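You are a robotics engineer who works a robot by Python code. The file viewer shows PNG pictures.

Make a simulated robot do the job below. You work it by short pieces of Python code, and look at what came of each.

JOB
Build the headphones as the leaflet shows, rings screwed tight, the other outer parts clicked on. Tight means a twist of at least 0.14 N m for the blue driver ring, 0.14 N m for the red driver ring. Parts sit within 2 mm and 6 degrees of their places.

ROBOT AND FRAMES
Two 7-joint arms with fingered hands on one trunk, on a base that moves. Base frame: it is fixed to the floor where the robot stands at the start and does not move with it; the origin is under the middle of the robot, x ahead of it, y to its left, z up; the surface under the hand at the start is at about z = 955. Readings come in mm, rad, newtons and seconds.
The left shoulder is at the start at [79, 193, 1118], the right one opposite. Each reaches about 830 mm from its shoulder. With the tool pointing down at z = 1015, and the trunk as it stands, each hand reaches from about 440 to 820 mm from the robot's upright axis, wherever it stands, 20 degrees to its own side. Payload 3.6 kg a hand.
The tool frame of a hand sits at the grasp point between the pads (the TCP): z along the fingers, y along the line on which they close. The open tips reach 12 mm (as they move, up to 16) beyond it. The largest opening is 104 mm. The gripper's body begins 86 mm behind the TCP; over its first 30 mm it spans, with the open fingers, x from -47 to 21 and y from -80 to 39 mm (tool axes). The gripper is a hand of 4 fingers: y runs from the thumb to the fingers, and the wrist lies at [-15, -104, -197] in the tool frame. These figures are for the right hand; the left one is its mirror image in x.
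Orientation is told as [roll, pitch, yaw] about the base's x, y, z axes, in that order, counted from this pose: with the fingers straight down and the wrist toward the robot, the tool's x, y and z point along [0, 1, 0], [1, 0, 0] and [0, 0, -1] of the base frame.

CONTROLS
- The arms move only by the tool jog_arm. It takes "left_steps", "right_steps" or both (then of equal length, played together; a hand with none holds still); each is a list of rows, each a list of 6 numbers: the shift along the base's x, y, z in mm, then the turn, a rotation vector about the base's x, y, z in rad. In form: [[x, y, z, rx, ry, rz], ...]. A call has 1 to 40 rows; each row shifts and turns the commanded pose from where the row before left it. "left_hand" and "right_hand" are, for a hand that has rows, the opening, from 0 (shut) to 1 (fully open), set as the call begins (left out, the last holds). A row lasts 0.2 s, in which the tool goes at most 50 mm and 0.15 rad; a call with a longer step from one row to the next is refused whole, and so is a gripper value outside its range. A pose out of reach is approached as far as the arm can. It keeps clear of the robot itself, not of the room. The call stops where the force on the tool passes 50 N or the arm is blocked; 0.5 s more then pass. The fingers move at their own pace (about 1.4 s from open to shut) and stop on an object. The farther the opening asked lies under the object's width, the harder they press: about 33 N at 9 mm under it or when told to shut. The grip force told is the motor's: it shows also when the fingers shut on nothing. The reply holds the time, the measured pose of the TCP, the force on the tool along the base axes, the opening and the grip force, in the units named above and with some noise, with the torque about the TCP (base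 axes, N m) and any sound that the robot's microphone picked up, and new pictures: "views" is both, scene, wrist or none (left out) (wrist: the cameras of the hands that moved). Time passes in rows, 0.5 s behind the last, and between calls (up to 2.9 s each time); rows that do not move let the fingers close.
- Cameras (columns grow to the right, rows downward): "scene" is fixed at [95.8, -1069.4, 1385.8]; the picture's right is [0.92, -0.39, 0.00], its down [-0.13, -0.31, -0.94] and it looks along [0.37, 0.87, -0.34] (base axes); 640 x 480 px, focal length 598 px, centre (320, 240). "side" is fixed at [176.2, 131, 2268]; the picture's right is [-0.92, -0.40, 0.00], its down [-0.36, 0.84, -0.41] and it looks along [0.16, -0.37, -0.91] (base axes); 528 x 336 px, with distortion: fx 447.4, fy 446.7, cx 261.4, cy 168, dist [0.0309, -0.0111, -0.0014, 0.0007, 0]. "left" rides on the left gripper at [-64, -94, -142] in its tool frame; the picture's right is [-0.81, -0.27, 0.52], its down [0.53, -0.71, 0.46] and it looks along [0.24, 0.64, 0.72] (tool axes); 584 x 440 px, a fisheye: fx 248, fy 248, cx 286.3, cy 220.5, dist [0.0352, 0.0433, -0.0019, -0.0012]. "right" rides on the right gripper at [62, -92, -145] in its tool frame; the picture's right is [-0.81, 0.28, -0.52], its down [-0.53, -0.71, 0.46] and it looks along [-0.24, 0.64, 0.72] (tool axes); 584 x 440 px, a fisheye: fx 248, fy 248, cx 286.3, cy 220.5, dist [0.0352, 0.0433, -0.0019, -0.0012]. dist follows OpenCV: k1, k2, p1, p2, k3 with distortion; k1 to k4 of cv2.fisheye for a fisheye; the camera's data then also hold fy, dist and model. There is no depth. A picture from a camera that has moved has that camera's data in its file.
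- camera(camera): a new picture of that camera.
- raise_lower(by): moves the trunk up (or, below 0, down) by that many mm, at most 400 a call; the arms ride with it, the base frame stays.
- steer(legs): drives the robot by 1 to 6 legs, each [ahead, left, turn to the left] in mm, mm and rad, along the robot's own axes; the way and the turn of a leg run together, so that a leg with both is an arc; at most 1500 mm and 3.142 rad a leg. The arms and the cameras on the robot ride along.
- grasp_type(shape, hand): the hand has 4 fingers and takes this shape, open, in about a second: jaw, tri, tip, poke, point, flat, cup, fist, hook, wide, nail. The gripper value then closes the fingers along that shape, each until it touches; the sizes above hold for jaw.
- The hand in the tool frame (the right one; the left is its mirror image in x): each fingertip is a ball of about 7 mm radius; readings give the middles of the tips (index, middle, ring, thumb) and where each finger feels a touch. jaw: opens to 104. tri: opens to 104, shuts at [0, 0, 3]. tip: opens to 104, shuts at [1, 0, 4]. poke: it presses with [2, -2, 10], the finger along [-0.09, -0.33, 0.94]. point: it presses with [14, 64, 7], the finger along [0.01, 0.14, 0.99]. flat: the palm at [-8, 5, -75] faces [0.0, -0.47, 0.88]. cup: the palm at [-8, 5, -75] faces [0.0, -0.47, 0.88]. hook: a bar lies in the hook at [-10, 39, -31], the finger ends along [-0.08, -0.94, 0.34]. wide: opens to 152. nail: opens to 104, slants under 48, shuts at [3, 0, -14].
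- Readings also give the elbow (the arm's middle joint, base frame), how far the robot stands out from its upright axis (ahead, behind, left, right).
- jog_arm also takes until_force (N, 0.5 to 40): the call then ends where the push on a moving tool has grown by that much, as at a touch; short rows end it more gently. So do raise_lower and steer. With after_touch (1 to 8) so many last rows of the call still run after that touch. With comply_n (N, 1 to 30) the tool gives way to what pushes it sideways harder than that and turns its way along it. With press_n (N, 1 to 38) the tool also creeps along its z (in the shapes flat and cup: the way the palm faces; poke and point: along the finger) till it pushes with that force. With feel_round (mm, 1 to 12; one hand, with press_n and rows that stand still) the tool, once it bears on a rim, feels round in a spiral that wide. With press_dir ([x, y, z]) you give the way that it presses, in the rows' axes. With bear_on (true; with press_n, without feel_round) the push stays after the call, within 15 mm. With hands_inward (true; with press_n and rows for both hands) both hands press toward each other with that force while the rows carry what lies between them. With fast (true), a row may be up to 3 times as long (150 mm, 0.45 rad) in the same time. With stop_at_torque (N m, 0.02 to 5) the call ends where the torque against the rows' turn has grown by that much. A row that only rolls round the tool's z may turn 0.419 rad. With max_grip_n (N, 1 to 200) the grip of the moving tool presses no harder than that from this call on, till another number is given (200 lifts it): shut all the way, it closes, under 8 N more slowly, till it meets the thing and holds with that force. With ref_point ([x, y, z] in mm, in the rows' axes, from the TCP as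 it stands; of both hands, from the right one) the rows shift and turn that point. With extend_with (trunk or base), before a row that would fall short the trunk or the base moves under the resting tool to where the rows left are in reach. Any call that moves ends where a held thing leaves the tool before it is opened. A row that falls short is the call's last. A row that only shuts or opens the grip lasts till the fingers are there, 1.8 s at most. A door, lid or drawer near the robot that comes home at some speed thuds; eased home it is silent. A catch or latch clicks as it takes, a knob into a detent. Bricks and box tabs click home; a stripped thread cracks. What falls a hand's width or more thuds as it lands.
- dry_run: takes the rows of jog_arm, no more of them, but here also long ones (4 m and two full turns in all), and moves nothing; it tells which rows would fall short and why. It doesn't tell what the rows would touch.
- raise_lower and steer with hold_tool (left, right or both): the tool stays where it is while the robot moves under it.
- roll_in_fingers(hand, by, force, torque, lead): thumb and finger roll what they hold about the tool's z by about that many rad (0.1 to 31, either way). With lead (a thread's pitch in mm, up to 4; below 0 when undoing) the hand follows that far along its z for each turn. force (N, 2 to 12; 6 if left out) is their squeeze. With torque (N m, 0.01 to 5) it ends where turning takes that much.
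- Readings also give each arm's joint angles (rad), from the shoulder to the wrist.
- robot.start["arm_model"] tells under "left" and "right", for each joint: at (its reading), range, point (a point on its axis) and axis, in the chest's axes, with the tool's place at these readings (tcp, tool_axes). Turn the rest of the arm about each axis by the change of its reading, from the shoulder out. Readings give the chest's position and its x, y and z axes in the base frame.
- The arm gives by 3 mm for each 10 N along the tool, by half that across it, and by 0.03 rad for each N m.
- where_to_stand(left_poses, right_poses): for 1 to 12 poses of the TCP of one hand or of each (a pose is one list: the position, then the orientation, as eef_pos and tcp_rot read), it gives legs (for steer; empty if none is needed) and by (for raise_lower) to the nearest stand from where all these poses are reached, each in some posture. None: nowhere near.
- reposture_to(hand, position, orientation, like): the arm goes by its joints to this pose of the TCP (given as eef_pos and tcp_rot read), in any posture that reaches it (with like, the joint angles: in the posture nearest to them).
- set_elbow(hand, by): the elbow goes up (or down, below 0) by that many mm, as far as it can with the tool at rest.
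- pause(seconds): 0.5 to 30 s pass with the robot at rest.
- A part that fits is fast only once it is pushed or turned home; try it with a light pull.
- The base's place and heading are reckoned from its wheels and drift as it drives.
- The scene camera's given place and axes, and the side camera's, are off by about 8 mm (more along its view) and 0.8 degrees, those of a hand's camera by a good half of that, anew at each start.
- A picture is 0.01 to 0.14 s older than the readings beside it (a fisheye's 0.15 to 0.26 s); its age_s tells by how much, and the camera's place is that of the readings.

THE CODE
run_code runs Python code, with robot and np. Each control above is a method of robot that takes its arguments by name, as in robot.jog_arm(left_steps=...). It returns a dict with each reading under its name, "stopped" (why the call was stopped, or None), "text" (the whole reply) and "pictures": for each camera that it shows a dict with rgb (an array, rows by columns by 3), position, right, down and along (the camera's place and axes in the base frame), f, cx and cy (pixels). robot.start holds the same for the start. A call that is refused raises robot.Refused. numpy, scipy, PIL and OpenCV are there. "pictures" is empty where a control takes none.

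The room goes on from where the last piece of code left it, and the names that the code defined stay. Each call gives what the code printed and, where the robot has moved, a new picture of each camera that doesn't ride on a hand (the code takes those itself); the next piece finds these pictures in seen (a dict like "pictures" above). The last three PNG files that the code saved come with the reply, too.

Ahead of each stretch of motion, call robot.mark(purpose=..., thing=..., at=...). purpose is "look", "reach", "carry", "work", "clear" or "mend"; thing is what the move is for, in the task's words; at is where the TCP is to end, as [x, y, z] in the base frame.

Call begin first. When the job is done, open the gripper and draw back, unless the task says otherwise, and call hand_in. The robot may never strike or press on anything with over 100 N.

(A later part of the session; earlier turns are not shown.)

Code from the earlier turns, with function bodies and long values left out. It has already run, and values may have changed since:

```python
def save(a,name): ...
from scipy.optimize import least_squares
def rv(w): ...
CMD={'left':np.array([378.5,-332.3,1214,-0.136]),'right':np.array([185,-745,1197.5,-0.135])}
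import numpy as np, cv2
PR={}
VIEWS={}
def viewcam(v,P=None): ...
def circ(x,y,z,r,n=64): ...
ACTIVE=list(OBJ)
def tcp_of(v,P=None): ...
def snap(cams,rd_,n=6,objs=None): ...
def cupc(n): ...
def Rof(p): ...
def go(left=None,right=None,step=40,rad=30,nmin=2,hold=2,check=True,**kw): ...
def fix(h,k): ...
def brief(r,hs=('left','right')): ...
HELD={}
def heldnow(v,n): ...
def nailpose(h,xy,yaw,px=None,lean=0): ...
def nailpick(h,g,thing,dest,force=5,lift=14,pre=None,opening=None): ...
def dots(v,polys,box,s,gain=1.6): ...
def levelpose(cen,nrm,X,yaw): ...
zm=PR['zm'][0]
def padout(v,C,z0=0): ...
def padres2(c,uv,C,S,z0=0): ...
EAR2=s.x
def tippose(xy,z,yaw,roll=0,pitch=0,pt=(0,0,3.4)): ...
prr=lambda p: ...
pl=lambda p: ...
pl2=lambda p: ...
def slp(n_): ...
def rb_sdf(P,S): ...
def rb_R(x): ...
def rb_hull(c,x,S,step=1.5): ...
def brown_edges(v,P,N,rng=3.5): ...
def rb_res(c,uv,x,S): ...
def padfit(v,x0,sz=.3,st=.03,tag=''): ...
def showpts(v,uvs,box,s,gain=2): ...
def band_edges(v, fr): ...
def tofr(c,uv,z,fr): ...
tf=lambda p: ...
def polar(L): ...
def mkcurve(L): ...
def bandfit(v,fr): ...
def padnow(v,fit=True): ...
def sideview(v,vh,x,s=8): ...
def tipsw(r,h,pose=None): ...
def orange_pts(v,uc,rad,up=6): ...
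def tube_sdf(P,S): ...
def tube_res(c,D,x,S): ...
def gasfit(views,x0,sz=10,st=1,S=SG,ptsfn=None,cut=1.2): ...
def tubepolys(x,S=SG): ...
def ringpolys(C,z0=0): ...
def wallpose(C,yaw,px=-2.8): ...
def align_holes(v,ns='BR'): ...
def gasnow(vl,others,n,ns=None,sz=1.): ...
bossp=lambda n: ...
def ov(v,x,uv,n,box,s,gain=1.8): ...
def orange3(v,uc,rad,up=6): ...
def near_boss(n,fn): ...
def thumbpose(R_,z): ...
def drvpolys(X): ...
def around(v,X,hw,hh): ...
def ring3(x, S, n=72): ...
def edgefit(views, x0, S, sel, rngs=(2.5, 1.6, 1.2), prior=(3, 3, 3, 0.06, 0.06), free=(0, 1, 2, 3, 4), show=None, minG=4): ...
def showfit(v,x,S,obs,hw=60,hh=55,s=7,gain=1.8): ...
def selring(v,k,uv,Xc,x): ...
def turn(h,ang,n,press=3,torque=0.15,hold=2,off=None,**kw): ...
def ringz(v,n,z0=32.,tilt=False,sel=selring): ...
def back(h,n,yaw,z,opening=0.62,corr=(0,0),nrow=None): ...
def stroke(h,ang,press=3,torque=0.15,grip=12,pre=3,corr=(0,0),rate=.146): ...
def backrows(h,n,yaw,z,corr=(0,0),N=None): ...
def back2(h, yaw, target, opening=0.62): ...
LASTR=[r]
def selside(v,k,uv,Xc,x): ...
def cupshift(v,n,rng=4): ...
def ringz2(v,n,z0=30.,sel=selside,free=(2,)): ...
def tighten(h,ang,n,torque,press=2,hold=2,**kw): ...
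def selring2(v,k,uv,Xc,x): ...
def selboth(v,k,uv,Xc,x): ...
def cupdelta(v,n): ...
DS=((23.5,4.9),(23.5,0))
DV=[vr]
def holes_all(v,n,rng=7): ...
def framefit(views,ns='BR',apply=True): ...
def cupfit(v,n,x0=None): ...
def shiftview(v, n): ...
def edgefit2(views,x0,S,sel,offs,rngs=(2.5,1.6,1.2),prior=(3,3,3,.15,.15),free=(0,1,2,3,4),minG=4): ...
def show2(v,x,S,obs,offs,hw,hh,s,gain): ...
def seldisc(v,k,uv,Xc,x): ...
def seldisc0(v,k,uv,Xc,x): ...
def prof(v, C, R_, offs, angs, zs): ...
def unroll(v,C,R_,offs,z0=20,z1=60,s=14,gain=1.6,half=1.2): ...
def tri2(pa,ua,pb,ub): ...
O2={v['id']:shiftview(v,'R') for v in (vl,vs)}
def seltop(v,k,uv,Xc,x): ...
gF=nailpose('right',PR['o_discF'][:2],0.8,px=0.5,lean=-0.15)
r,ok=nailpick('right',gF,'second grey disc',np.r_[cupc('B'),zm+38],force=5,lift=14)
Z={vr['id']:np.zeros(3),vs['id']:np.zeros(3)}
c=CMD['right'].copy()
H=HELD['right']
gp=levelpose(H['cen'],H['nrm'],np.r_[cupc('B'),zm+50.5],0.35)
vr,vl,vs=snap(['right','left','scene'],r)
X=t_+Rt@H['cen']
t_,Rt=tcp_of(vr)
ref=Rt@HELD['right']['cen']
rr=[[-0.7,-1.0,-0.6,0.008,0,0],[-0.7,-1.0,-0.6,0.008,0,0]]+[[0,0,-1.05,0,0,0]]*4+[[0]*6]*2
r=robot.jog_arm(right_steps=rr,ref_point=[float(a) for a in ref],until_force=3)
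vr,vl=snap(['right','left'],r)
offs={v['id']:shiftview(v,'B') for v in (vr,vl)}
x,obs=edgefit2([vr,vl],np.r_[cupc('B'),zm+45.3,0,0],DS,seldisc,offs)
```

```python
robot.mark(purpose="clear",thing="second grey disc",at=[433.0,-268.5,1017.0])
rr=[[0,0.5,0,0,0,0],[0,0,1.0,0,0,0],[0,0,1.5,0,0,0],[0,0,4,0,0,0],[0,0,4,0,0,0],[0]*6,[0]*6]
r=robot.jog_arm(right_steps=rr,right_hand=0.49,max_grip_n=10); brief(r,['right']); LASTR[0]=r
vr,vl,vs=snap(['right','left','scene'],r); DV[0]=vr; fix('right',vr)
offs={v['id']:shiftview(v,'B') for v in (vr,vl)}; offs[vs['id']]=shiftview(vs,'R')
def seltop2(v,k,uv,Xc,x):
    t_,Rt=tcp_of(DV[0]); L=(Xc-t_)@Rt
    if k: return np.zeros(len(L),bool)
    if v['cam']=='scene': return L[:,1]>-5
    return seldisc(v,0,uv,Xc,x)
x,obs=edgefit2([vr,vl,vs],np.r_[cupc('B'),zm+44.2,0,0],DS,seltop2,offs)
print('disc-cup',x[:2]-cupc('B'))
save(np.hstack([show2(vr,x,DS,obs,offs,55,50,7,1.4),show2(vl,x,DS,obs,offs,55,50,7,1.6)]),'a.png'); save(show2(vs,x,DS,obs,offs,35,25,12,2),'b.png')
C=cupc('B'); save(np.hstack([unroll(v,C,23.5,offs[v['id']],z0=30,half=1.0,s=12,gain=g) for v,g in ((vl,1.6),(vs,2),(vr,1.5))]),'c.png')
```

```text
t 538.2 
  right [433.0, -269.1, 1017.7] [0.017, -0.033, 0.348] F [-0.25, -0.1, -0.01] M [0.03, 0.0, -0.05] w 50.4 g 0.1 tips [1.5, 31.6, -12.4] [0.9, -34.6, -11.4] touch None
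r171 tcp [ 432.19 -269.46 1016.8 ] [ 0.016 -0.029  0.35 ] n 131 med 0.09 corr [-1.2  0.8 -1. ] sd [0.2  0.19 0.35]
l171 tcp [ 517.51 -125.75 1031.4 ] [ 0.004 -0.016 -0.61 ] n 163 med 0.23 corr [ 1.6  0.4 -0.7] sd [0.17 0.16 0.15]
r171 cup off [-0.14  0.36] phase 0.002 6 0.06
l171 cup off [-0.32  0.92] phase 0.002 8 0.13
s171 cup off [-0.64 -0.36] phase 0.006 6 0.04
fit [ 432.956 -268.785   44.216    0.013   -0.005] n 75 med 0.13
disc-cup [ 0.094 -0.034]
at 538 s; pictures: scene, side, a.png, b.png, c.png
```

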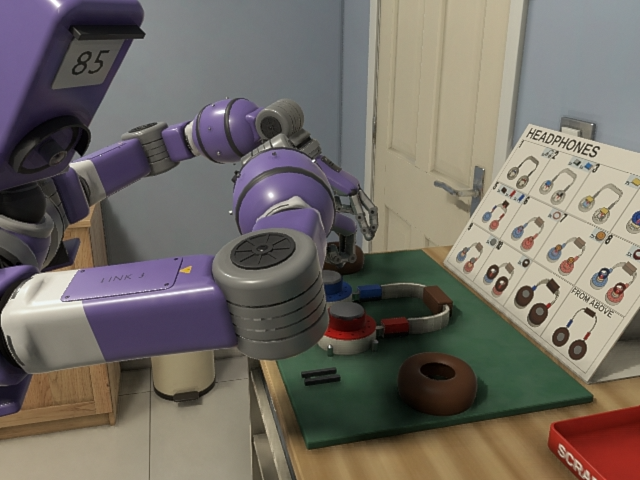

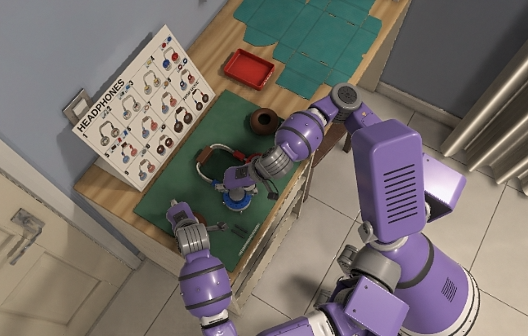

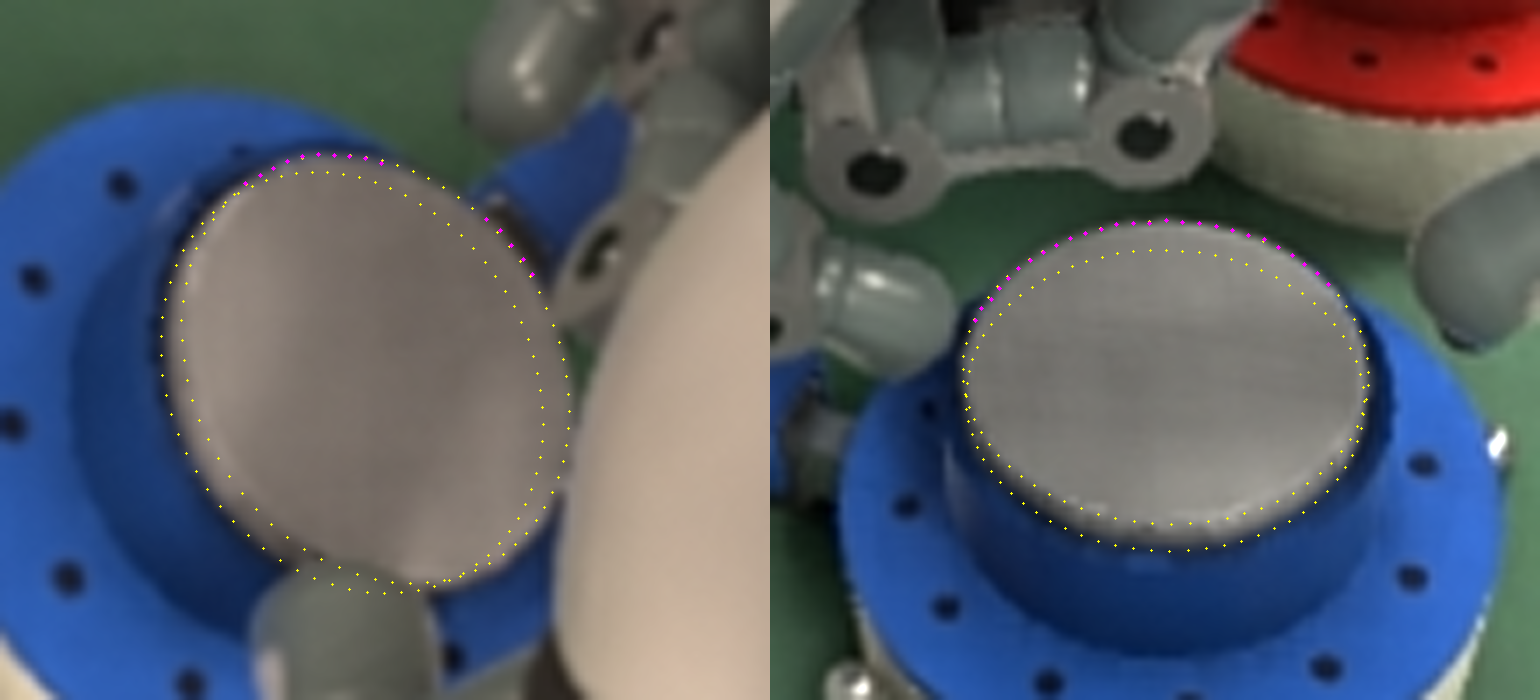

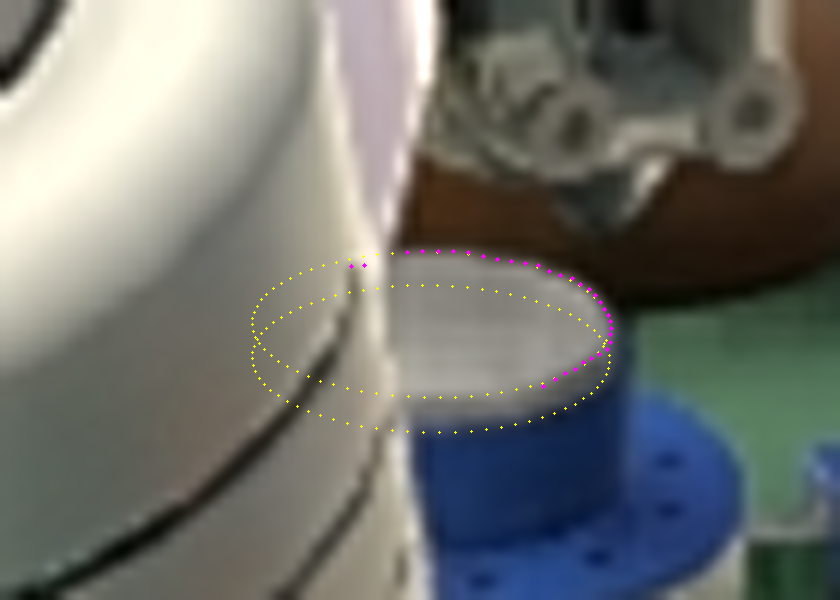

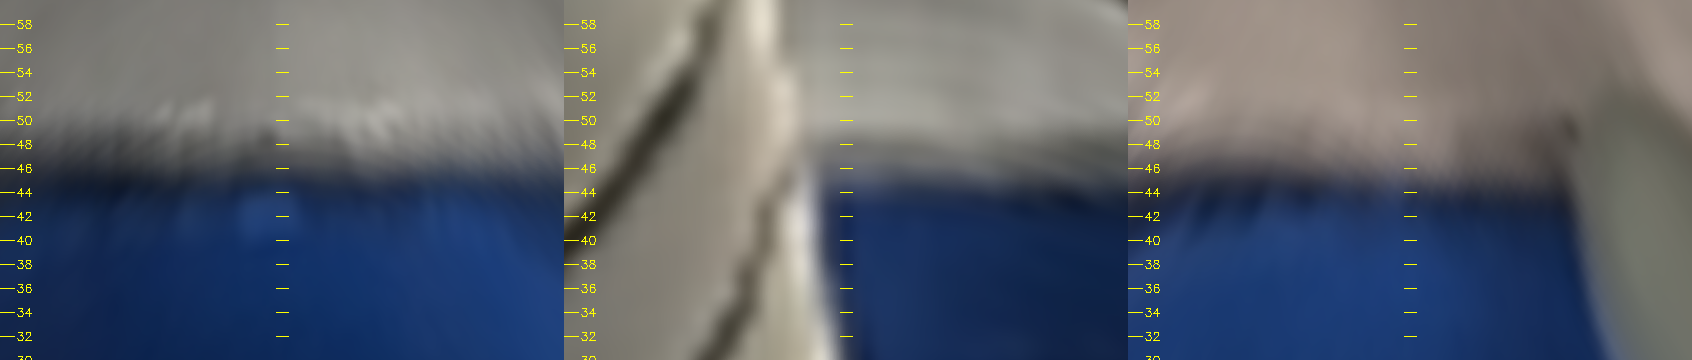

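```python
robot.mark(purpose="work",thing="second grey disc",at=[433.5,-270.5,1008.5])
rr=[[0.3,-0.6,-0.6,-0.006,0.003,0],[0.3,-0.6,-1.2,-0.006,0.003,0],[0,0,-2.2,0,0,0],[0,0,-2.2,0,0,0]]+[[0,0,-1.3,0,0,0]]*7+[[0]*6]
r=robot.jog_arm(right_steps=rr,right_hand=0.14,until_force=12); brief(r,['right']); LASTR[0]=r
vr,vl=snap(['right','left'],r); fix('right',vr)
save(dots(vl,[],around(vl,np.r_[cupc('B'),zm+45],60,50),8,1.6),'a.png')
print(EAR2); print(PR['o_earL'],PR['o_earR'])
```

```text
t 541.1 
  right [436.0, -270.6, 1007.5] [0.009, -0.029, 0.349] F [-0.4, -0.2, 10.7] M [0.05, -0.02, -0.01] w 13.3 g 0.9 tips [4.2, 11.3, -16.5] [2.6, -12.4, -17.5] touch [[6.5, 14.4, -9.3], None, None, [0.0, -13.0, -9.3]]
r172 tcp [ 432.42 -274.1  1008.09] [ 0.017 -0.028  0.353] n 113 med 0.15 corr [-1.5 -2.5  1.8] sd [0.3  0.15 0.36]
l172 tcp [ 517.21 -125.58 1031.69] [ 0.    -0.015 -0.609] n 171 med 0.16 corr [ 1.6 -0.5 -1.1] sd [0.13 0.15 0.14]
[ 462.409 -545.545  517.906 -126.363   47.325   78.165   27.527   22.583   12.789    3.816]
[ 517.906 -126.363] [ 462.409 -545.545]
at 541 s; pictures: scene, side, a.png
```

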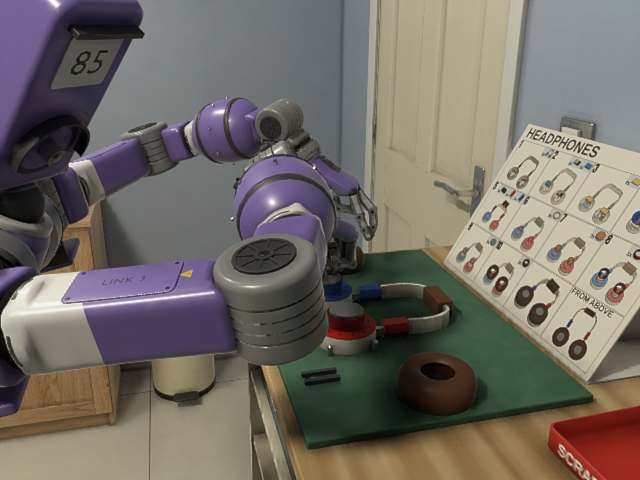

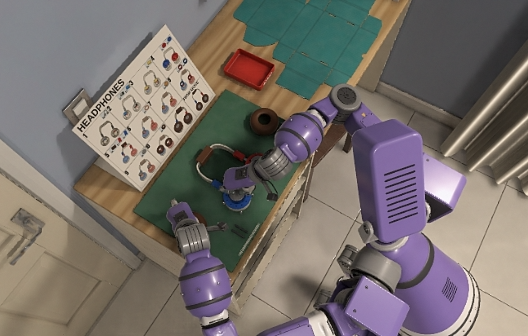

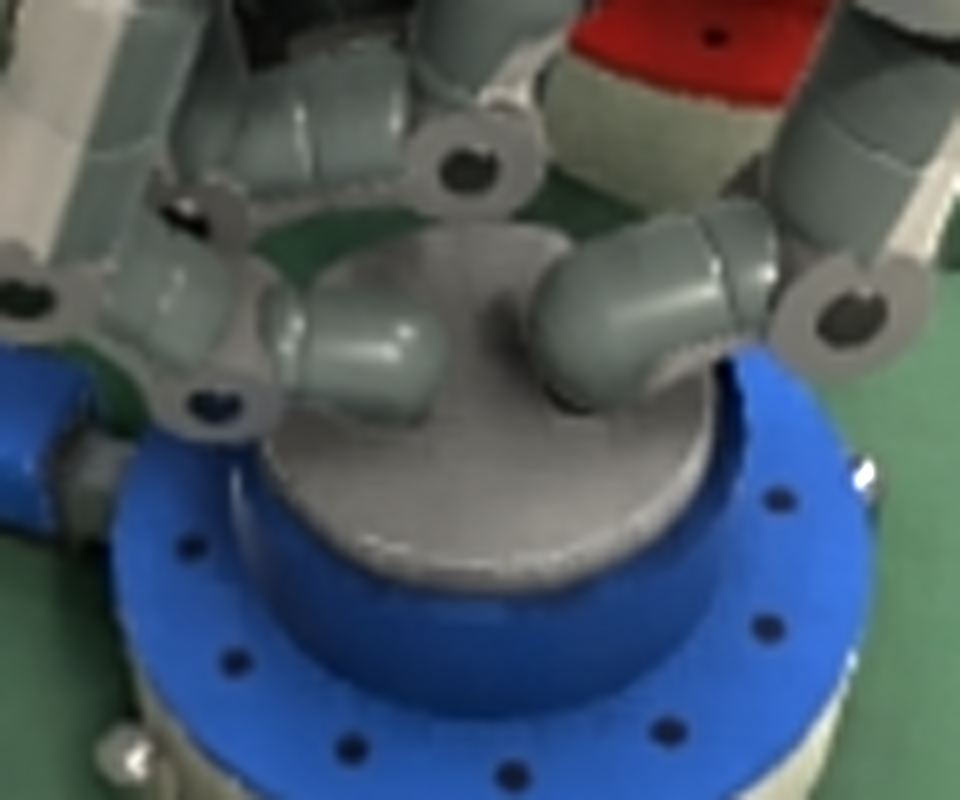

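```python
S_=EAR2[4:]
def padfit(views,C0,z0=0,fitz=False):
    C=np.array(C0,float); z=z0
    for it in range(2):
        U=[(viewcam(v),padout(v,C,z)) for v in views]; U=[(c,u) for c,u in U if len(u)]
        s=least_squares(lambda p:np.concatenate([padres2(c,u,p[:2],S_,p[2] if fitz else z0) for c,u in U])/.3,np.r_[C,z] if fitz else C,loss='soft_l1')
        C=s.x[:2]; z=s.x[2] if fitz else z0
    print('pad',C.round(2),'z',round(z,2),'n',[len(u) for c,u in U],'med',round(np.median(abs(s.fun))*.3,2)); return C,z,[u for c,u in U]
for k in ('l156','l166','l172'):
    C,z,U=padfit([VIEWS[k]],PR['o_earL'])
save(showpts(vl,U,around(vl,np.r_[C,zm+18],70,70),6),'a.png')
vs=VIEWS['s166']; X=np.r_[PR['o_earR'],zm+18]; save(dots(vs,[circ(*PR['o_earR'],zm+z_,R_,72)[0] for R_,z_ in((47.3,15.5),)],around(vs,X,50,40),10,2.5),'b.png')
```

```text
pad [ 519.02 -126.67] z 0 n [59] med 0.04
pad [ 519.   -126.66] z 0 n [58] med 0.03
pad [ 518.69 -126.47] z 0 n [57] med 0.08
at 541 s; pictures: a.png, b.png
```

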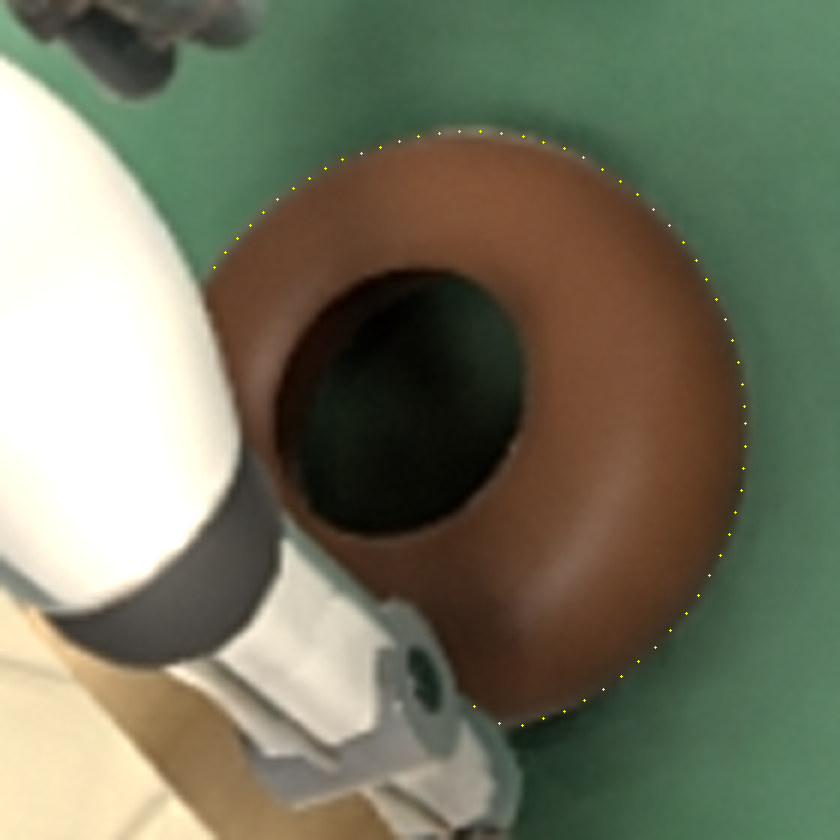

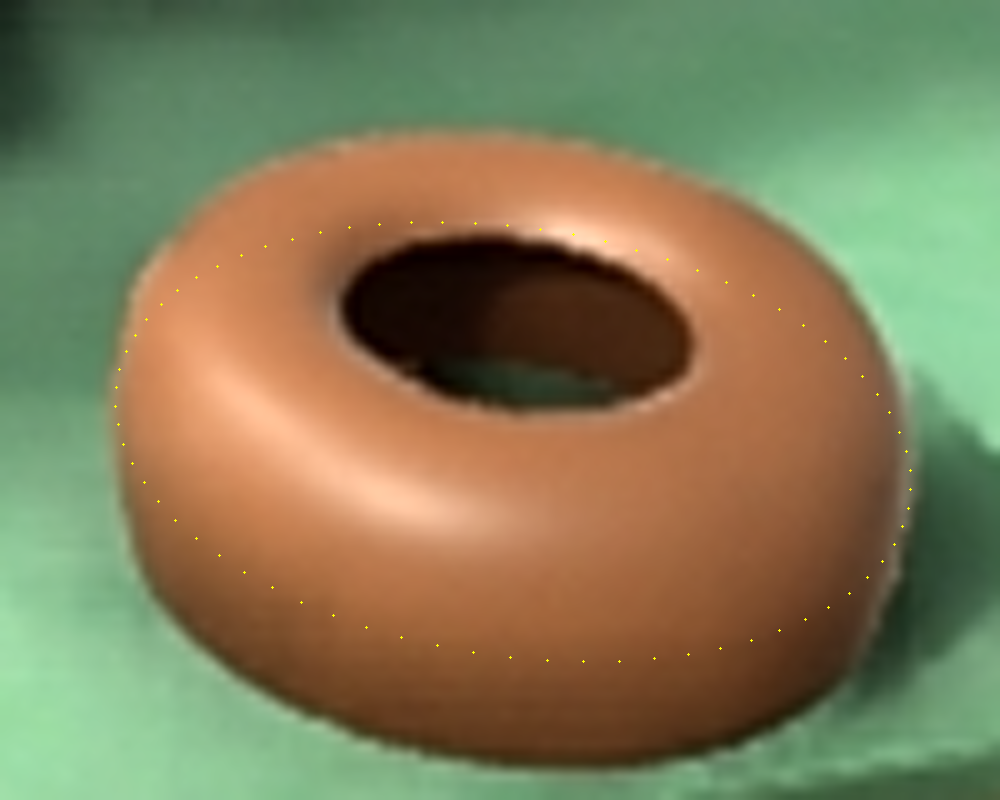

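```python
EL=np.array([518.8,-126.55]); fix('left',vl); CMD['left'][4:]=[0.003,-0.025]
CMD['right']=np.r_[434.5,-271.0,1002.0,0.349,0.006,-0.028]; c=CMD['right'].copy()
gL=tippose(EL,15.5,-0.6,0,-0.02,pt=(0,-0.6,2.8)); gR=tippose(PR['o_earR'],15.5,0.35,0,-0.02,pt=(0,-0.6,2.8)); print(gL,gR)
robot.mark(purpose="reach",thing="ear pad",at=[float(x) for x in gR[:3]])
r=go(right=[c+[0,0,34,0,0,0],np.r_[445,-420,zm+72,0.35,0,-.02],gR+[0,0,46,0,0,0]],left=[gL+[0,0,24,0,0,0]],step=38,rad=16)
r=robot.grasp_type(shape='tri',hand='right'); brief(r); LASTR[0]=r
vr,vl,vs=snap(['right','left','scene'],r); fix('right',vr); fix('left',vl)
CL,_,UL=padfit([vl],EL); CR,_,UR=padfit([vr],PR['o_earR']); padfit([vs],PR['o_earR'])
save(np.hstack([showpts(vl,UL,around(vl,np.r_[CL,zm+18],90,85),5),showpts(vr,UR,around(vr,np.r_[CR,zm+18],90,85),5)]),'a.png')
O2={vl['id']:shiftview(vl,'B')}
x,obs=edgefit2([vl],np.r_[cupc('B'),zm+44.2,0,0],DS,seltop,O2,free=(0,1)); print('disc-cup',x[:2]-cupc('B'))
save(show2(vl,x,DS,obs,O2,55,45,8,1.4),'b.png')
```

```text
[ 519.249 -126.857  985.63    -0.6      0.      -0.02 ] [ 462.92  -545.358  985.63     0.35     0.      -0.02 ]
t 542.2 stopped in row 3 (right hand): the held thing left the tool; the commanded pose is now the measured one
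  left [517.3, -124.3, 1029.9] [0.002, -0.029, -0.608] F [-0.4, -0.6, 0.5] M [-0.04, -0.02, -0.02] w 98.2 g 0.1 tips [-8.2, 57.4, 3.4] [-0.3, -59.5, 1.7] touch None
  right [434.7, -273.2, 1025.5] [0.006, -0.021, 0.348] F [0.5, 0.7, 0.1] M [-0.01, 0.03, 0.0] w 13.8 g 0.1 tips [3.1, 14.2, -13.8] [3.1, -15.0, -15.5] touch None
t 543.1 
  left [517.1, -124.7, 1030.1] [0.004, -0.029, -0.608] F [0.8, -0.2, -0.4] M [0.02, -0.01, -0.01] w 98.2 g 0.1 tips [-8.2, 57.4, 3.4] [-0.3, -59.5, 1.7] touch None
  right [434.3, -274.6, 1024.0] [0.006, -0.022, 0.348] F [0.7, -0.1, -0.4] M [0.0, 0.0, 0.04] w 92.2 g 0.1 tips [7.3, 56.1, 3.5] [1.2, -55.4, 3.2] touch None
r173 tcp [ 434.27 -278.31 1025.35] [ 0.017 -0.017  0.349] n 139 med 0.15 corr [ 0.1 -1.8  1.2] sd [0.09 0.16 0.36]
l173 tcp [ 518.07 -125.72 1029.91] [ 0.001 -0.016 -0.609] n 151 med 0.22 corr [ 0.8 -0.5 -1.1] sd [0.17 0.16 0.16]
pad [ 518.5  -126.41] z 0 n [57] med 0.07
pad [ 461.61 -548.2 ] z 0 n [34] med 0.09
pad [ 462.2  -545.83] z 0 n [87] med 0.04
Traceback (most recent call last):
  File "code236", line 9, in <module>
    save(np.hstack([showpts(vl,UL,around(vl,np.r_[CL,zm+18],90,85),5),showpts(vr,UR,around(vr,np.r_[CR,zm+18],90,85),5)]),'a.png')
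         ~~~~~~~~~^^^^^^^^^^^^^^^^^^^^^^^^^^^^^^^^^^^^^^^^^^^^^^^^^^^^^^^^^^^^^^^^^^^^^^^^^^^^^^^^^^^^^^^^^^^^^^^^^^^^^^^
ValueError: all the input array dimensions except for the concatenation axis must match exactly, but along dimension 0, the array at index 0 has size 850 and the array at index 1 has size 530
at 544 s; pictures: scene, side
```

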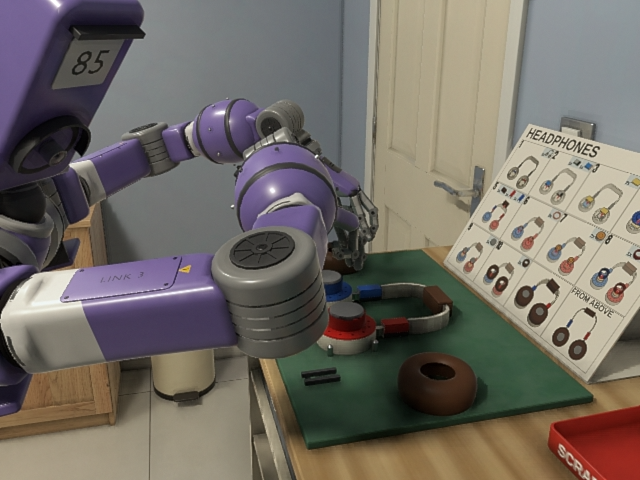

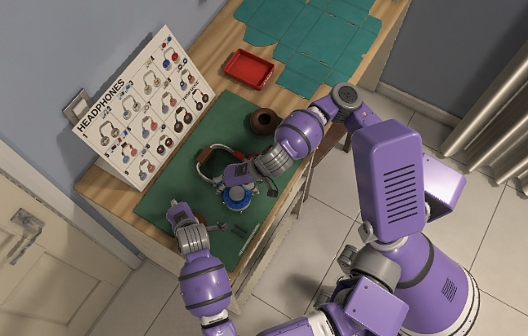

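```python
O2={v['id']:shiftview(v,'B') for v in (vl,vr)}
x,obs=edgefit2([vl,vr],np.r_[cupc('B'),zm+44.2,0,0],DS,seltop,O2,free=(0,1,2)); print('disc-cup',x[:2]-cupc('B'))
save(np.hstack([show2(vl,x,DS,obs,O2,55,45,8,1.4),show2(vr,x,DS,obs,O2,55,45,8,1.4)]),'a.png')
print(r['text'][-900:])
```

```text
l173 cup off [-0.08  0.69] phase 0.002 8 0.09
r173 cup off [ 0.28 -3.11] phase -0.002 7 0.2
fit [ 433.271 -268.826   44.287    0.       0.   ] n 74 med 0.19
disc-cup [ 0.409 -0.075]
_force: 0.1
left_shape: tri
left_fingertips: [[-8.2, 57.4, 3.4], [8.2, 59.2, 4.1], [24.2, -7.2, -56.1], [-0.3, -59.5, 1.7]]
left_joint angles: [2.318, 1.014, -1.482, 1.719, 1.536, -1.152, 0.271]
left_elbow: [232.9, 143.1, 1150.9]
right_eef_pos: [434.3, -274.6, 1024.0]
right_tcp_rot: [0.006, -0.022, 0.348]
right_wrist_force: [0.7, -0.1, -0.4]
right_moment: [0.0, 0.0, 0.04]
right_width: 92.2
right_gripper_force: 0.1
right_shape: tri
right_fingertips: [[7.3, 56.1, 3.5], [-8.4, 50.7, 4.2], [-24.8, -6.6, -54.3], [1.2, -55.4, 3.2]]
right_joint angles: [2.265, 0.396, -1.4, 1.833, 1.208, -1.368, 0.99]
right_elbow: [240.5, -593.0, 1168.0]
trunk travel left (down, up): [-348.0, 189.0]
robot x, y, heading: [-87.4, -262.6, -0.142]
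stands out: [659.0, 274.0, 510.0, 346.0]
chest position: [-29.2, -268.1, 1125.7]
chest axes: [[0.8424, -0.1158, -0.5263], [0.1362, 0.9907, 0.0], [0.5214, -0.0717, 0.8503]]
at 544 s; pictures: a.png
```

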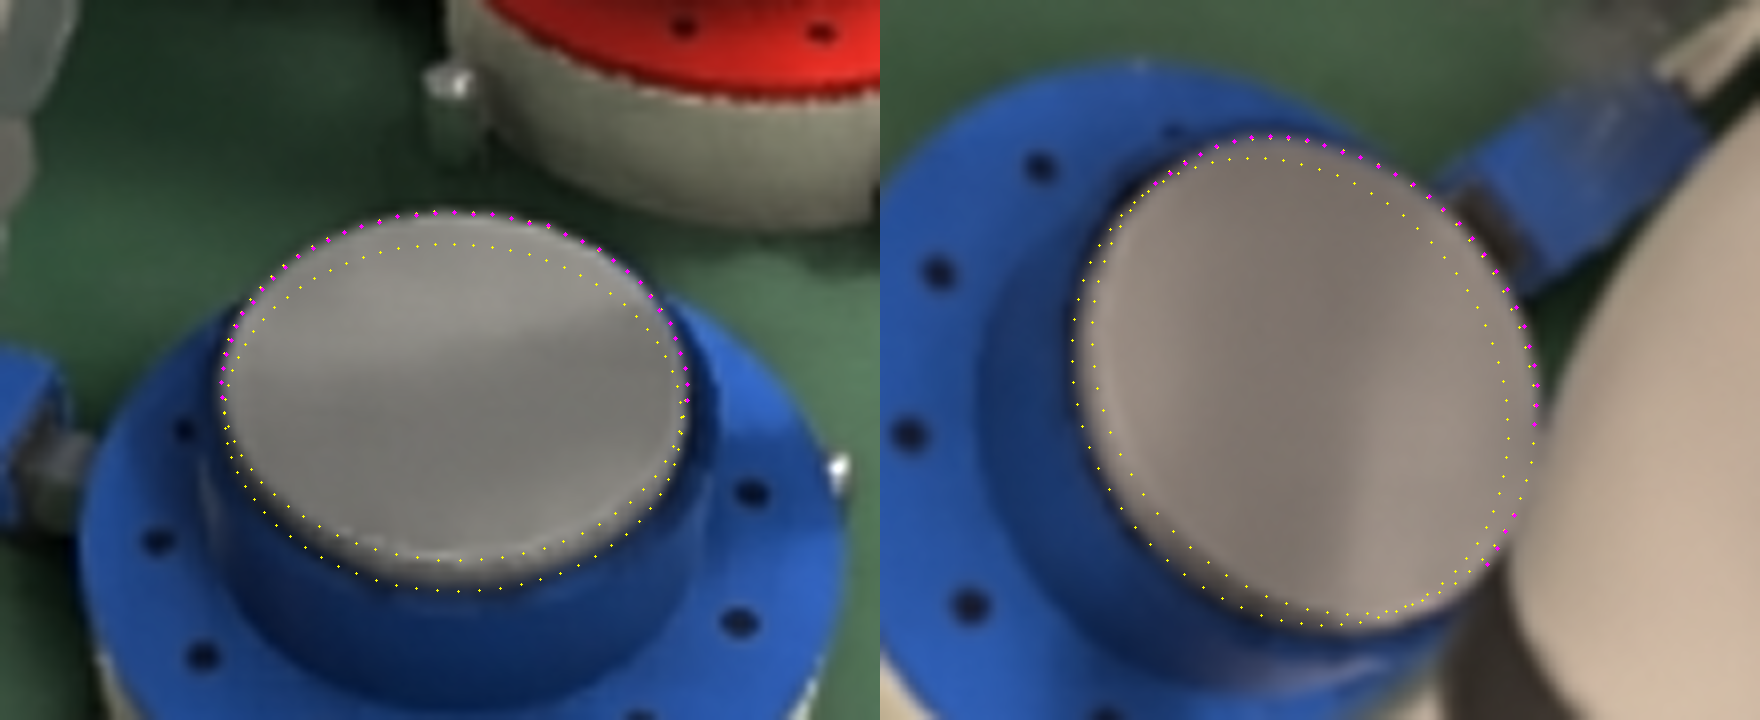

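```python
CMD['right']=np.r_[434.0,-275.2,1024.5,0.348,0.006,-0.022]; c=CMD['right'].copy()
CMD['left'][4:]=[0.003,-0.028]
gL=tippose(CL,15.5,-0.6,0,-0.02,pt=(0,-0.6,2.8))
robot.mark(purpose="reach",thing="ear pad",at=[float(x) for x in gR[:3]])
r=go(right=[c+[1,-25,16,0,0,0],np.r_[448,-440,zm+72,0.35,0,-.02],gR+[0,-1,44,0,0,0],gR+[0,0,24,0,0,0]],left=[gL+[0,0,22,0,0,0]],step=36,rad=16,left_hand=1.0,right_hand=1.0); LASTR[0]=r
vr,vl,vs=snap(['right','left','scene'],r); fix('right',vr); fix('left',vl)
CL,_,UL=padfit([vl],CL); CR,_,UR=padfit([vr],PR['o_earR'])
for v,C_ in((vl,CL),(vr,CR)):
    t_,Rt=tcp_of(v); print('pad centre in tool',(Rt.T@(np.r_[C_,zm+15.5]-t_)).round(2))
save(showpts(vl,UL,around(vl,np.r_[CL,zm+18],95,90),5),'a.png'); save(showpts(vr,UR,around(vr,np.r_[CR,zm+18],95,90),5),'b.png')
```

```text
t 546.3 
  left [518.6, -126.5, 1009.0] [-0.001, -0.021, -0.599] F [0.33, 0.0, 0.43] M [0.02, -0.02, 0.03] w 98.2 g 0.1 tips [-8.2, 57.4, 3.4] [-0.3, -59.5, 1.7] touch None
  right [462.3, -544.0, 1010.0] [0.001, -0.019, 0.352] F [0.21, 0.07, 0.02] M [0.0, -0.01, -0.02] w 101.7 g 0.0 tips [9.4, 57.6, 3.2] [-0.1, -60.9, 1.9] touch None
r174 tcp [ 460.7  -544.03 1009.83] [ 0.001 -0.012  0.346] n 144 med 0.25 corr [-2.6  1.1 -0.3] sd [0.24 0.17 0.14]
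l174 tcp [ 514.83 -125.97 1009.43] [-0.001 -0.017 -0.599] n 158 med 0.12 corr [-3.6  0.8 -0.1] sd [0.12 0.15 0.12]
pad [ 515.37 -126.02] z 0 n [51] med 0.03
pad [ 460.36 -544.46] z 0 n [53] med 0.04
pad centre in tool [ 0.29  0.02 26.62]
pad centre in tool [-0.32 -0.79 27.  ]
at 546 s; pictures: scene, side, a.png, b.png
```

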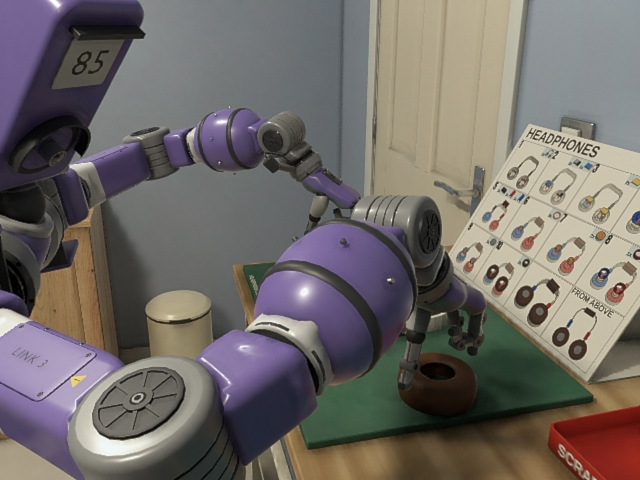

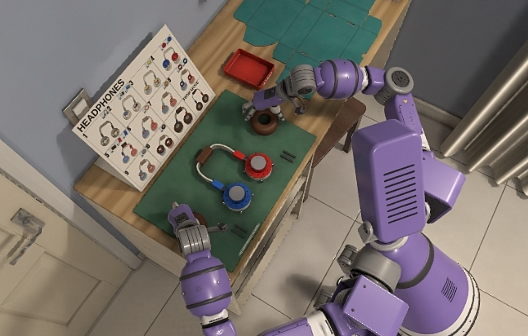

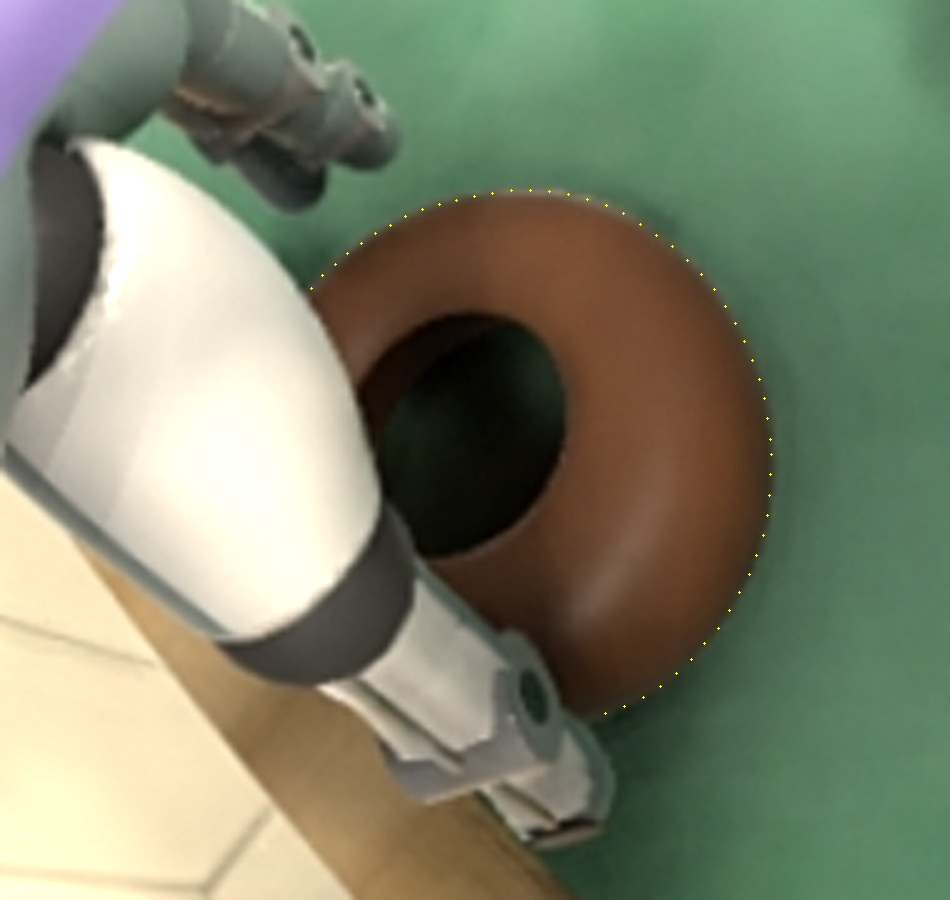

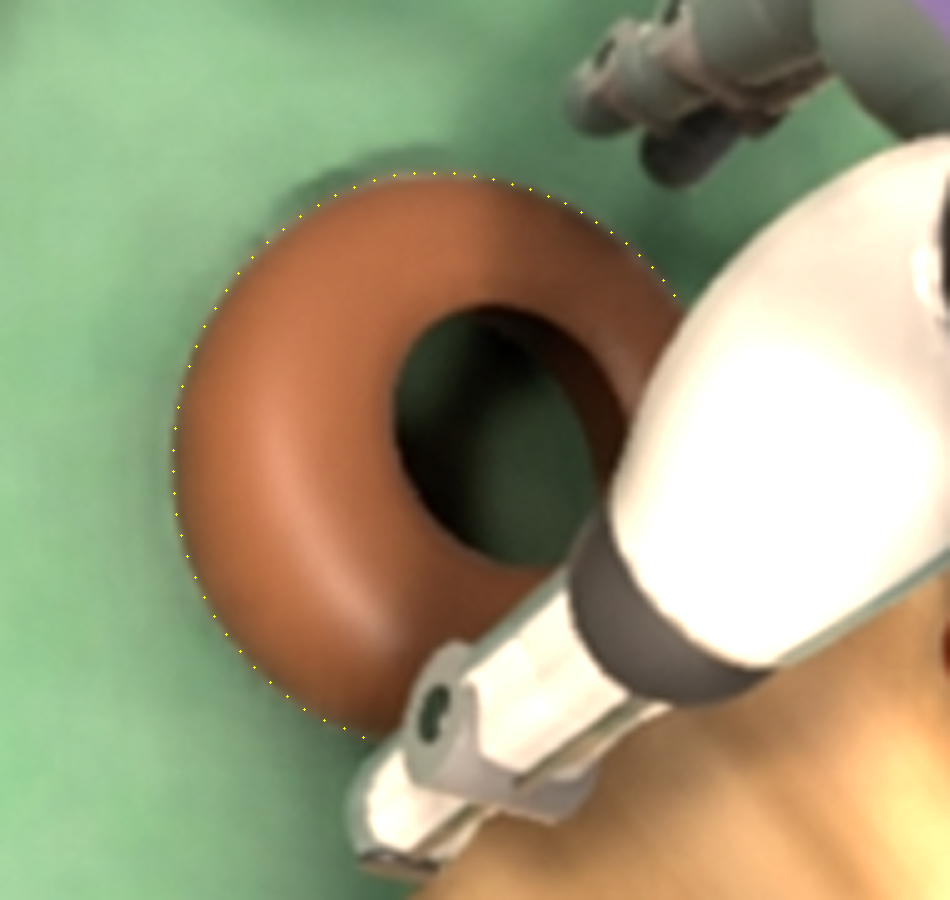

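```python
gL=tippose(CL,15.5,-0.6,0,-0.02,pt=(0,-0.6,2.8)); gR=tippose(CR,15.5,0.35,0,-0.02,pt=(0,-0.9,2.8))
CMD['left'][4:]=[0,-0.02]; CMD['right'][4:]=[0,-0.02]; CMD['right'][3]=0.35; CMD['left'][3]=-0.6
robot.mark(purpose="reach",thing="ear pads",at=[float(x) for x in gL[:3]])
r=go(left=[gL],right=[gR],step=6,rad=5,hold=1,until_force=3)
if not r['stopped']:
    r=robot.jog_arm(left_steps=[[0]*6]*3,right_steps=[[0]*6]*3,left_hand=0.6,right_hand=0.6,max_grip_n=12); brief(r)
LASTR[0]=r
vr,vl,vs=snap(['right','left','scene'],r); fix('right',vr); fix('left',vl)
CL,_,UL=padfit([vl],CL); CR,_,UR=padfit([vr],CR)
for h,v,C_ in(('left',vl,CL),('right',vr,CR)):
    t_,Rt=tcp_of(v); HELD[h]=dict(cen=Rt.T@(np.r_[C_,zm]-t_),yaw=None,nrm=Rt.T@np.array([0,0,1.])); print(h,HELD[h])
save(showpts(vl,UL,around(vl,np.r_[CL,zm+18],100,95),4),'a.png'); save(showpts(vr,UR,around(vr,np.r_[CR,zm+18],100,95),4),'b.png')
save(dots(vs,[],around(vs,np.r_[CR,zm+30],70,55),7,2),'c.png'); VP0=dict(left=vl,right=vr); HP0={h:dict(HELD[h]) for h in HELD}
```

```text
t 548.0 
  left [520.9, -126.1, 985.5] [-0.001, -0.021, -0.599] F [-0.4, 1.3, -0.1] M [0.0, 0.02, 0.01] w 98.2 g 0.0 tips [-8.2, 57.4, 3.4] [-0.3, -59.5, 1.7] touch None
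  right [463.3, -543.9, 985.1] [0.001, -0.019, 0.352] F [1.1, 0.8, -0.2] M [0.01, 0.0, 0.03] w 101.7 g 0.1 tips [9.4, 57.6, 3.2] [-0.1, -60.9, 1.9] touch None
t 549.7 
  left [521.0, -126.1, 985.6] [-0.001, -0.021, -0.599] F [-0.02, -0.14, 0.06] M [0.0, -0.01, -0.01] w 87.0 g 12.4 tips [-9.6, 51.8, 3.9] [-0.1, -50.6, 2.9] touch [[-9.5, 47.2, -0.1], [8.2, 46.8, 2.8], None, [0.2, -45.3, 0.3]]
  right [463.6, -543.6, 985.5] [0.001, -0.021, 0.352] F [-0.05, -0.07, 0.37] M [0.03, -0.05, 0.02] w 92.9 g 12.4 tips [7.9, 51.6, 4.9] [0.1, -52.5, 3.3] touch [[8.5, 47.2, 0.2], [-7.7, 45.2, 2.5], None, [0.9, -45.0, -6.6]]
r175 tcp [ 464.62 -544.65  985.34] [ 0.004 -0.013  0.347] n 160 med 0.16 corr [ 1.2  1.9 -0.1] sd [0.23 0.12 0.12]
l175 tcp [ 516.59 -126.1   984.34] [-0.007 -0.011 -0.603] n 168 med 0.17 corr [-3.1  0.6 -0.8] sd [0.11 0.13 0.12]
pad [ 516.86 -127.72] z 0 n [47] med 0.06
pad [ 464.83 -544.71] z 0 n [42] med 0.04
left {'cen': array([-1.065,  0.962, 17.038]), 'yaw': None, 'nrm': array([-0.007,  0.011, -1.   ])}
right {'cen': array([-0.193, -0.066, 18.018]), 'yaw': None, 'nrm': array([ 0.004,  0.013, -1.   ])}
at 550 s; pictures: scene, side, a.png, b.png, c.png
```

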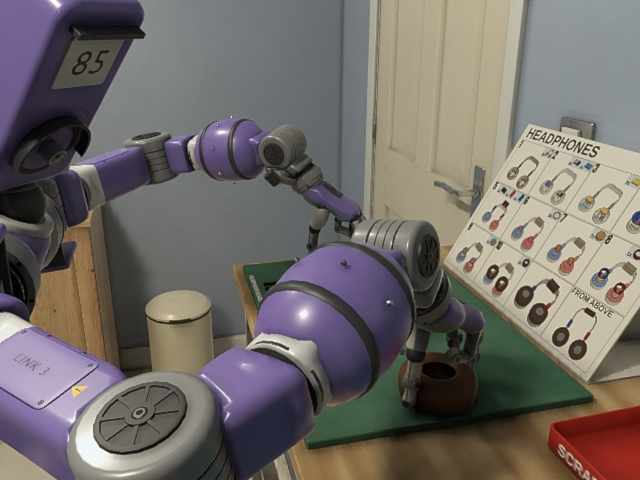

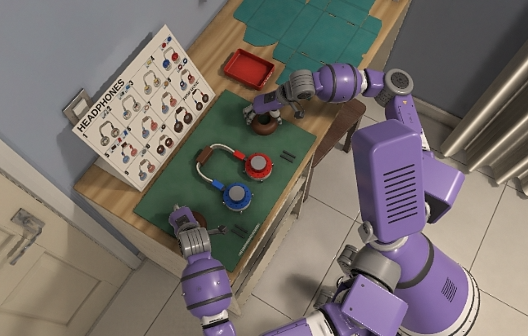

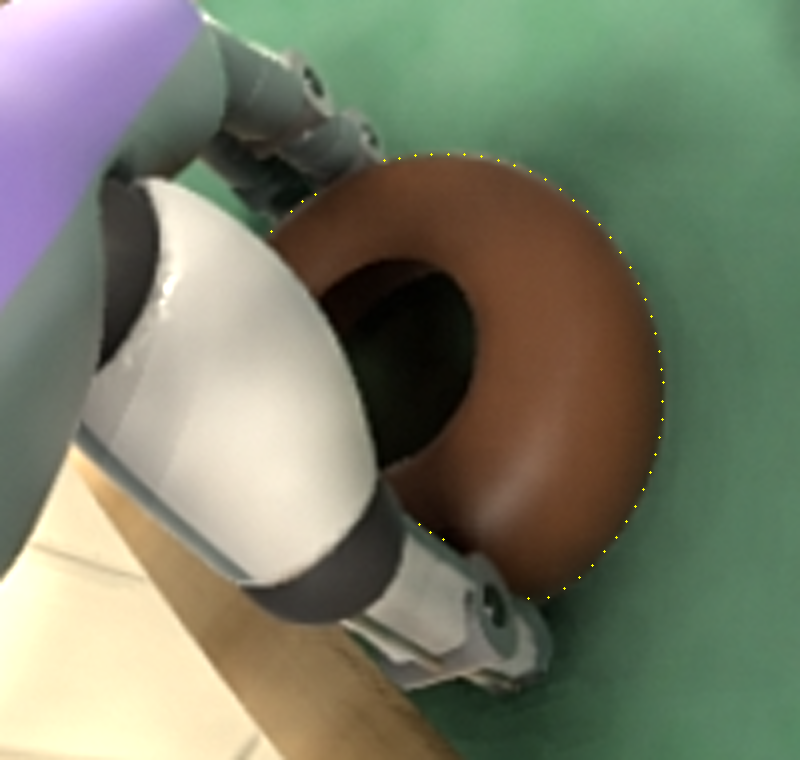

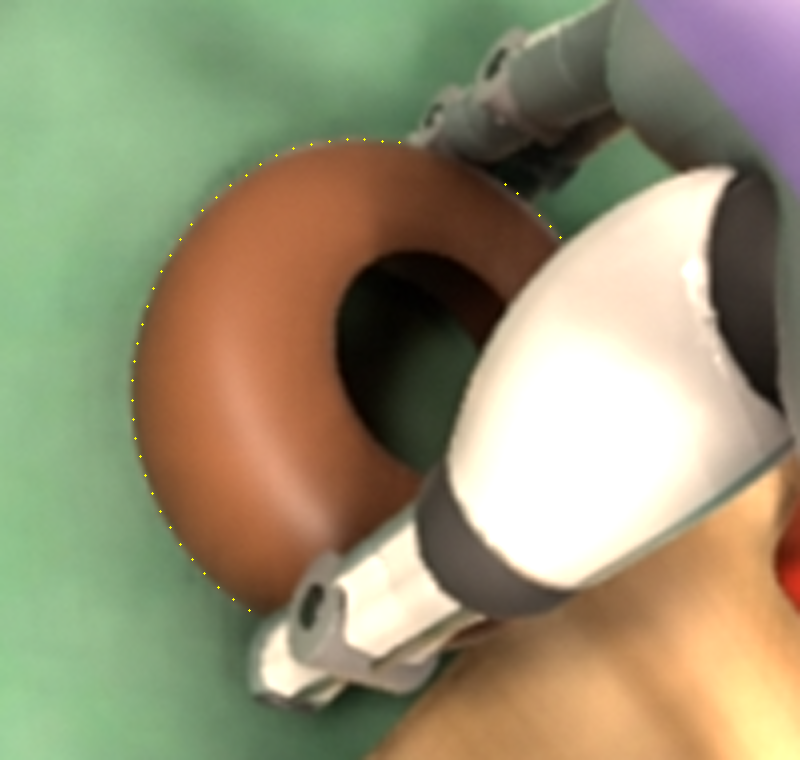

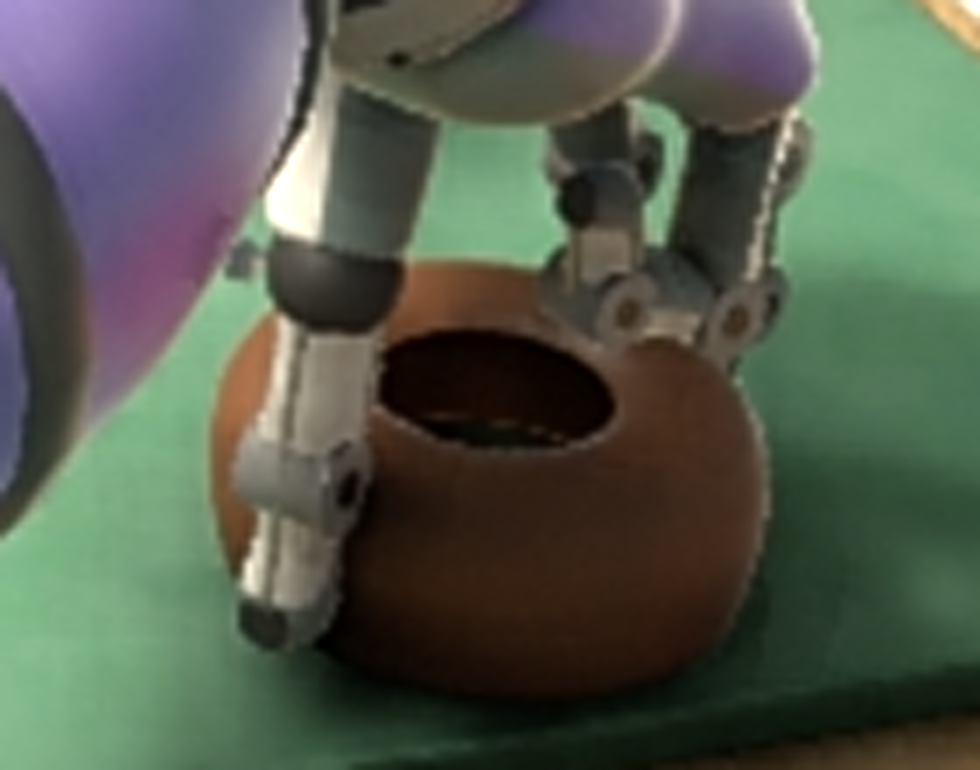

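```python
CMD['left'][4:]=[-0.001,-0.018]; CMD['left'][:3]+=[3.0,0,0.8]; cl=CMD['left'].copy()
H=HELD['left']; H['nrm']=np.array([-0.003,0.017,-1.]); gp=levelpose(H['cen'],H['nrm'],np.r_[cupc('B'),zm+54],-0.5); print(gp)
robot.mark(purpose="carry",thing="ear pad",at=[float(x) for x in gp[:3]])
r=go(left=[cl+[0,0,40,0,0,0],gp+[25,42,11,-0.03,0,0],gp],step=30,rad=20); LASTR[0]=r
vl,vr,vs=snap(['left','right','scene'],r); fix('left',vl)
e,z=heldnow(vl,'B'); t_,Rt=tcp_of(vl); X=t_+Rt@H['cen']
save(np.clip(vl['pic']['rgb']*1.4,0,255),'a.png'); save(np.clip(vr['pic']['rgb']*1.4,0,255),'b.png')
pp=lambda X:[circ(X[0],X[1],X[2]+z_,R_,72)[0] for R_,z_ in((47.3,14),(45,0),(21,31))]
save(dots(vr,pp(X),around(vr,X,70,70),6,1.4),'c.png')
```

```text
[ 432.299 -267.172 1038.335   -0.5     -0.003   -0.017]
t 552.6 
  left [432.7, -266.2, 1037.2] [0.0, -0.021, -0.494] F [0.2, 0.24, -0.32] M [0.01, 0.03, 0.0] w 88.6 g 11.8 tips [-9.6, 51.8, 3.9] [0.4, -50.2, 3.0] touch [[-8.9, 47.3, -0.1], [8.6, 46.3, 2.0], None, [0.5, -45.2, -0.4]]
l176 tcp [ 431.4  -267.79 1037.47] [-0.002 -0.014 -0.494] n 227 med 0.17 corr [ 0.1 -0.5 -0. ] sd [0.15 0.18 0.1 ]
r176 tcp [ 464.67 -544.71  985.37] [ 0.004 -0.013  0.347] n 154 med 0.17 corr [ 1.3  1.9 -0.1] sd [0.19 0.12 0.12]
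part at u,w [-0.82 -0.72] z 53.13 yaw None
Traceback (most recent call last):
  File "code240", line 9, in <module>
    save(dots(vr,pp(X),around(vr,X,70,70),6,1.4),'c.png')
         ~~~~^^^^^^^^^^^^^^^^^^^^^^^^^^^^^^^^^^^
  File "code84", line 13, in dots
    a=np.ascontiguousarray(np.clip(crop(v['pic'],*box,s)*gain,0,255).astype(np.uint8))
                                   ~~~~^^^^^^^^^^^^^^^^^
  File "code2", line 61, in crop
    a=cv2.resize(a,None,fx=s,fy=s,interpolation=cv2.INTER_CUBIC)
cv2.error: OpenCV(4.12.0) /io/opencv/modules/imgproc/src/resize.cpp:4208: error: (-215:Assertion failed) !ssize.empty() in function 'resize'
at 553 s; pictures: scene, side, a.png, b.png
```

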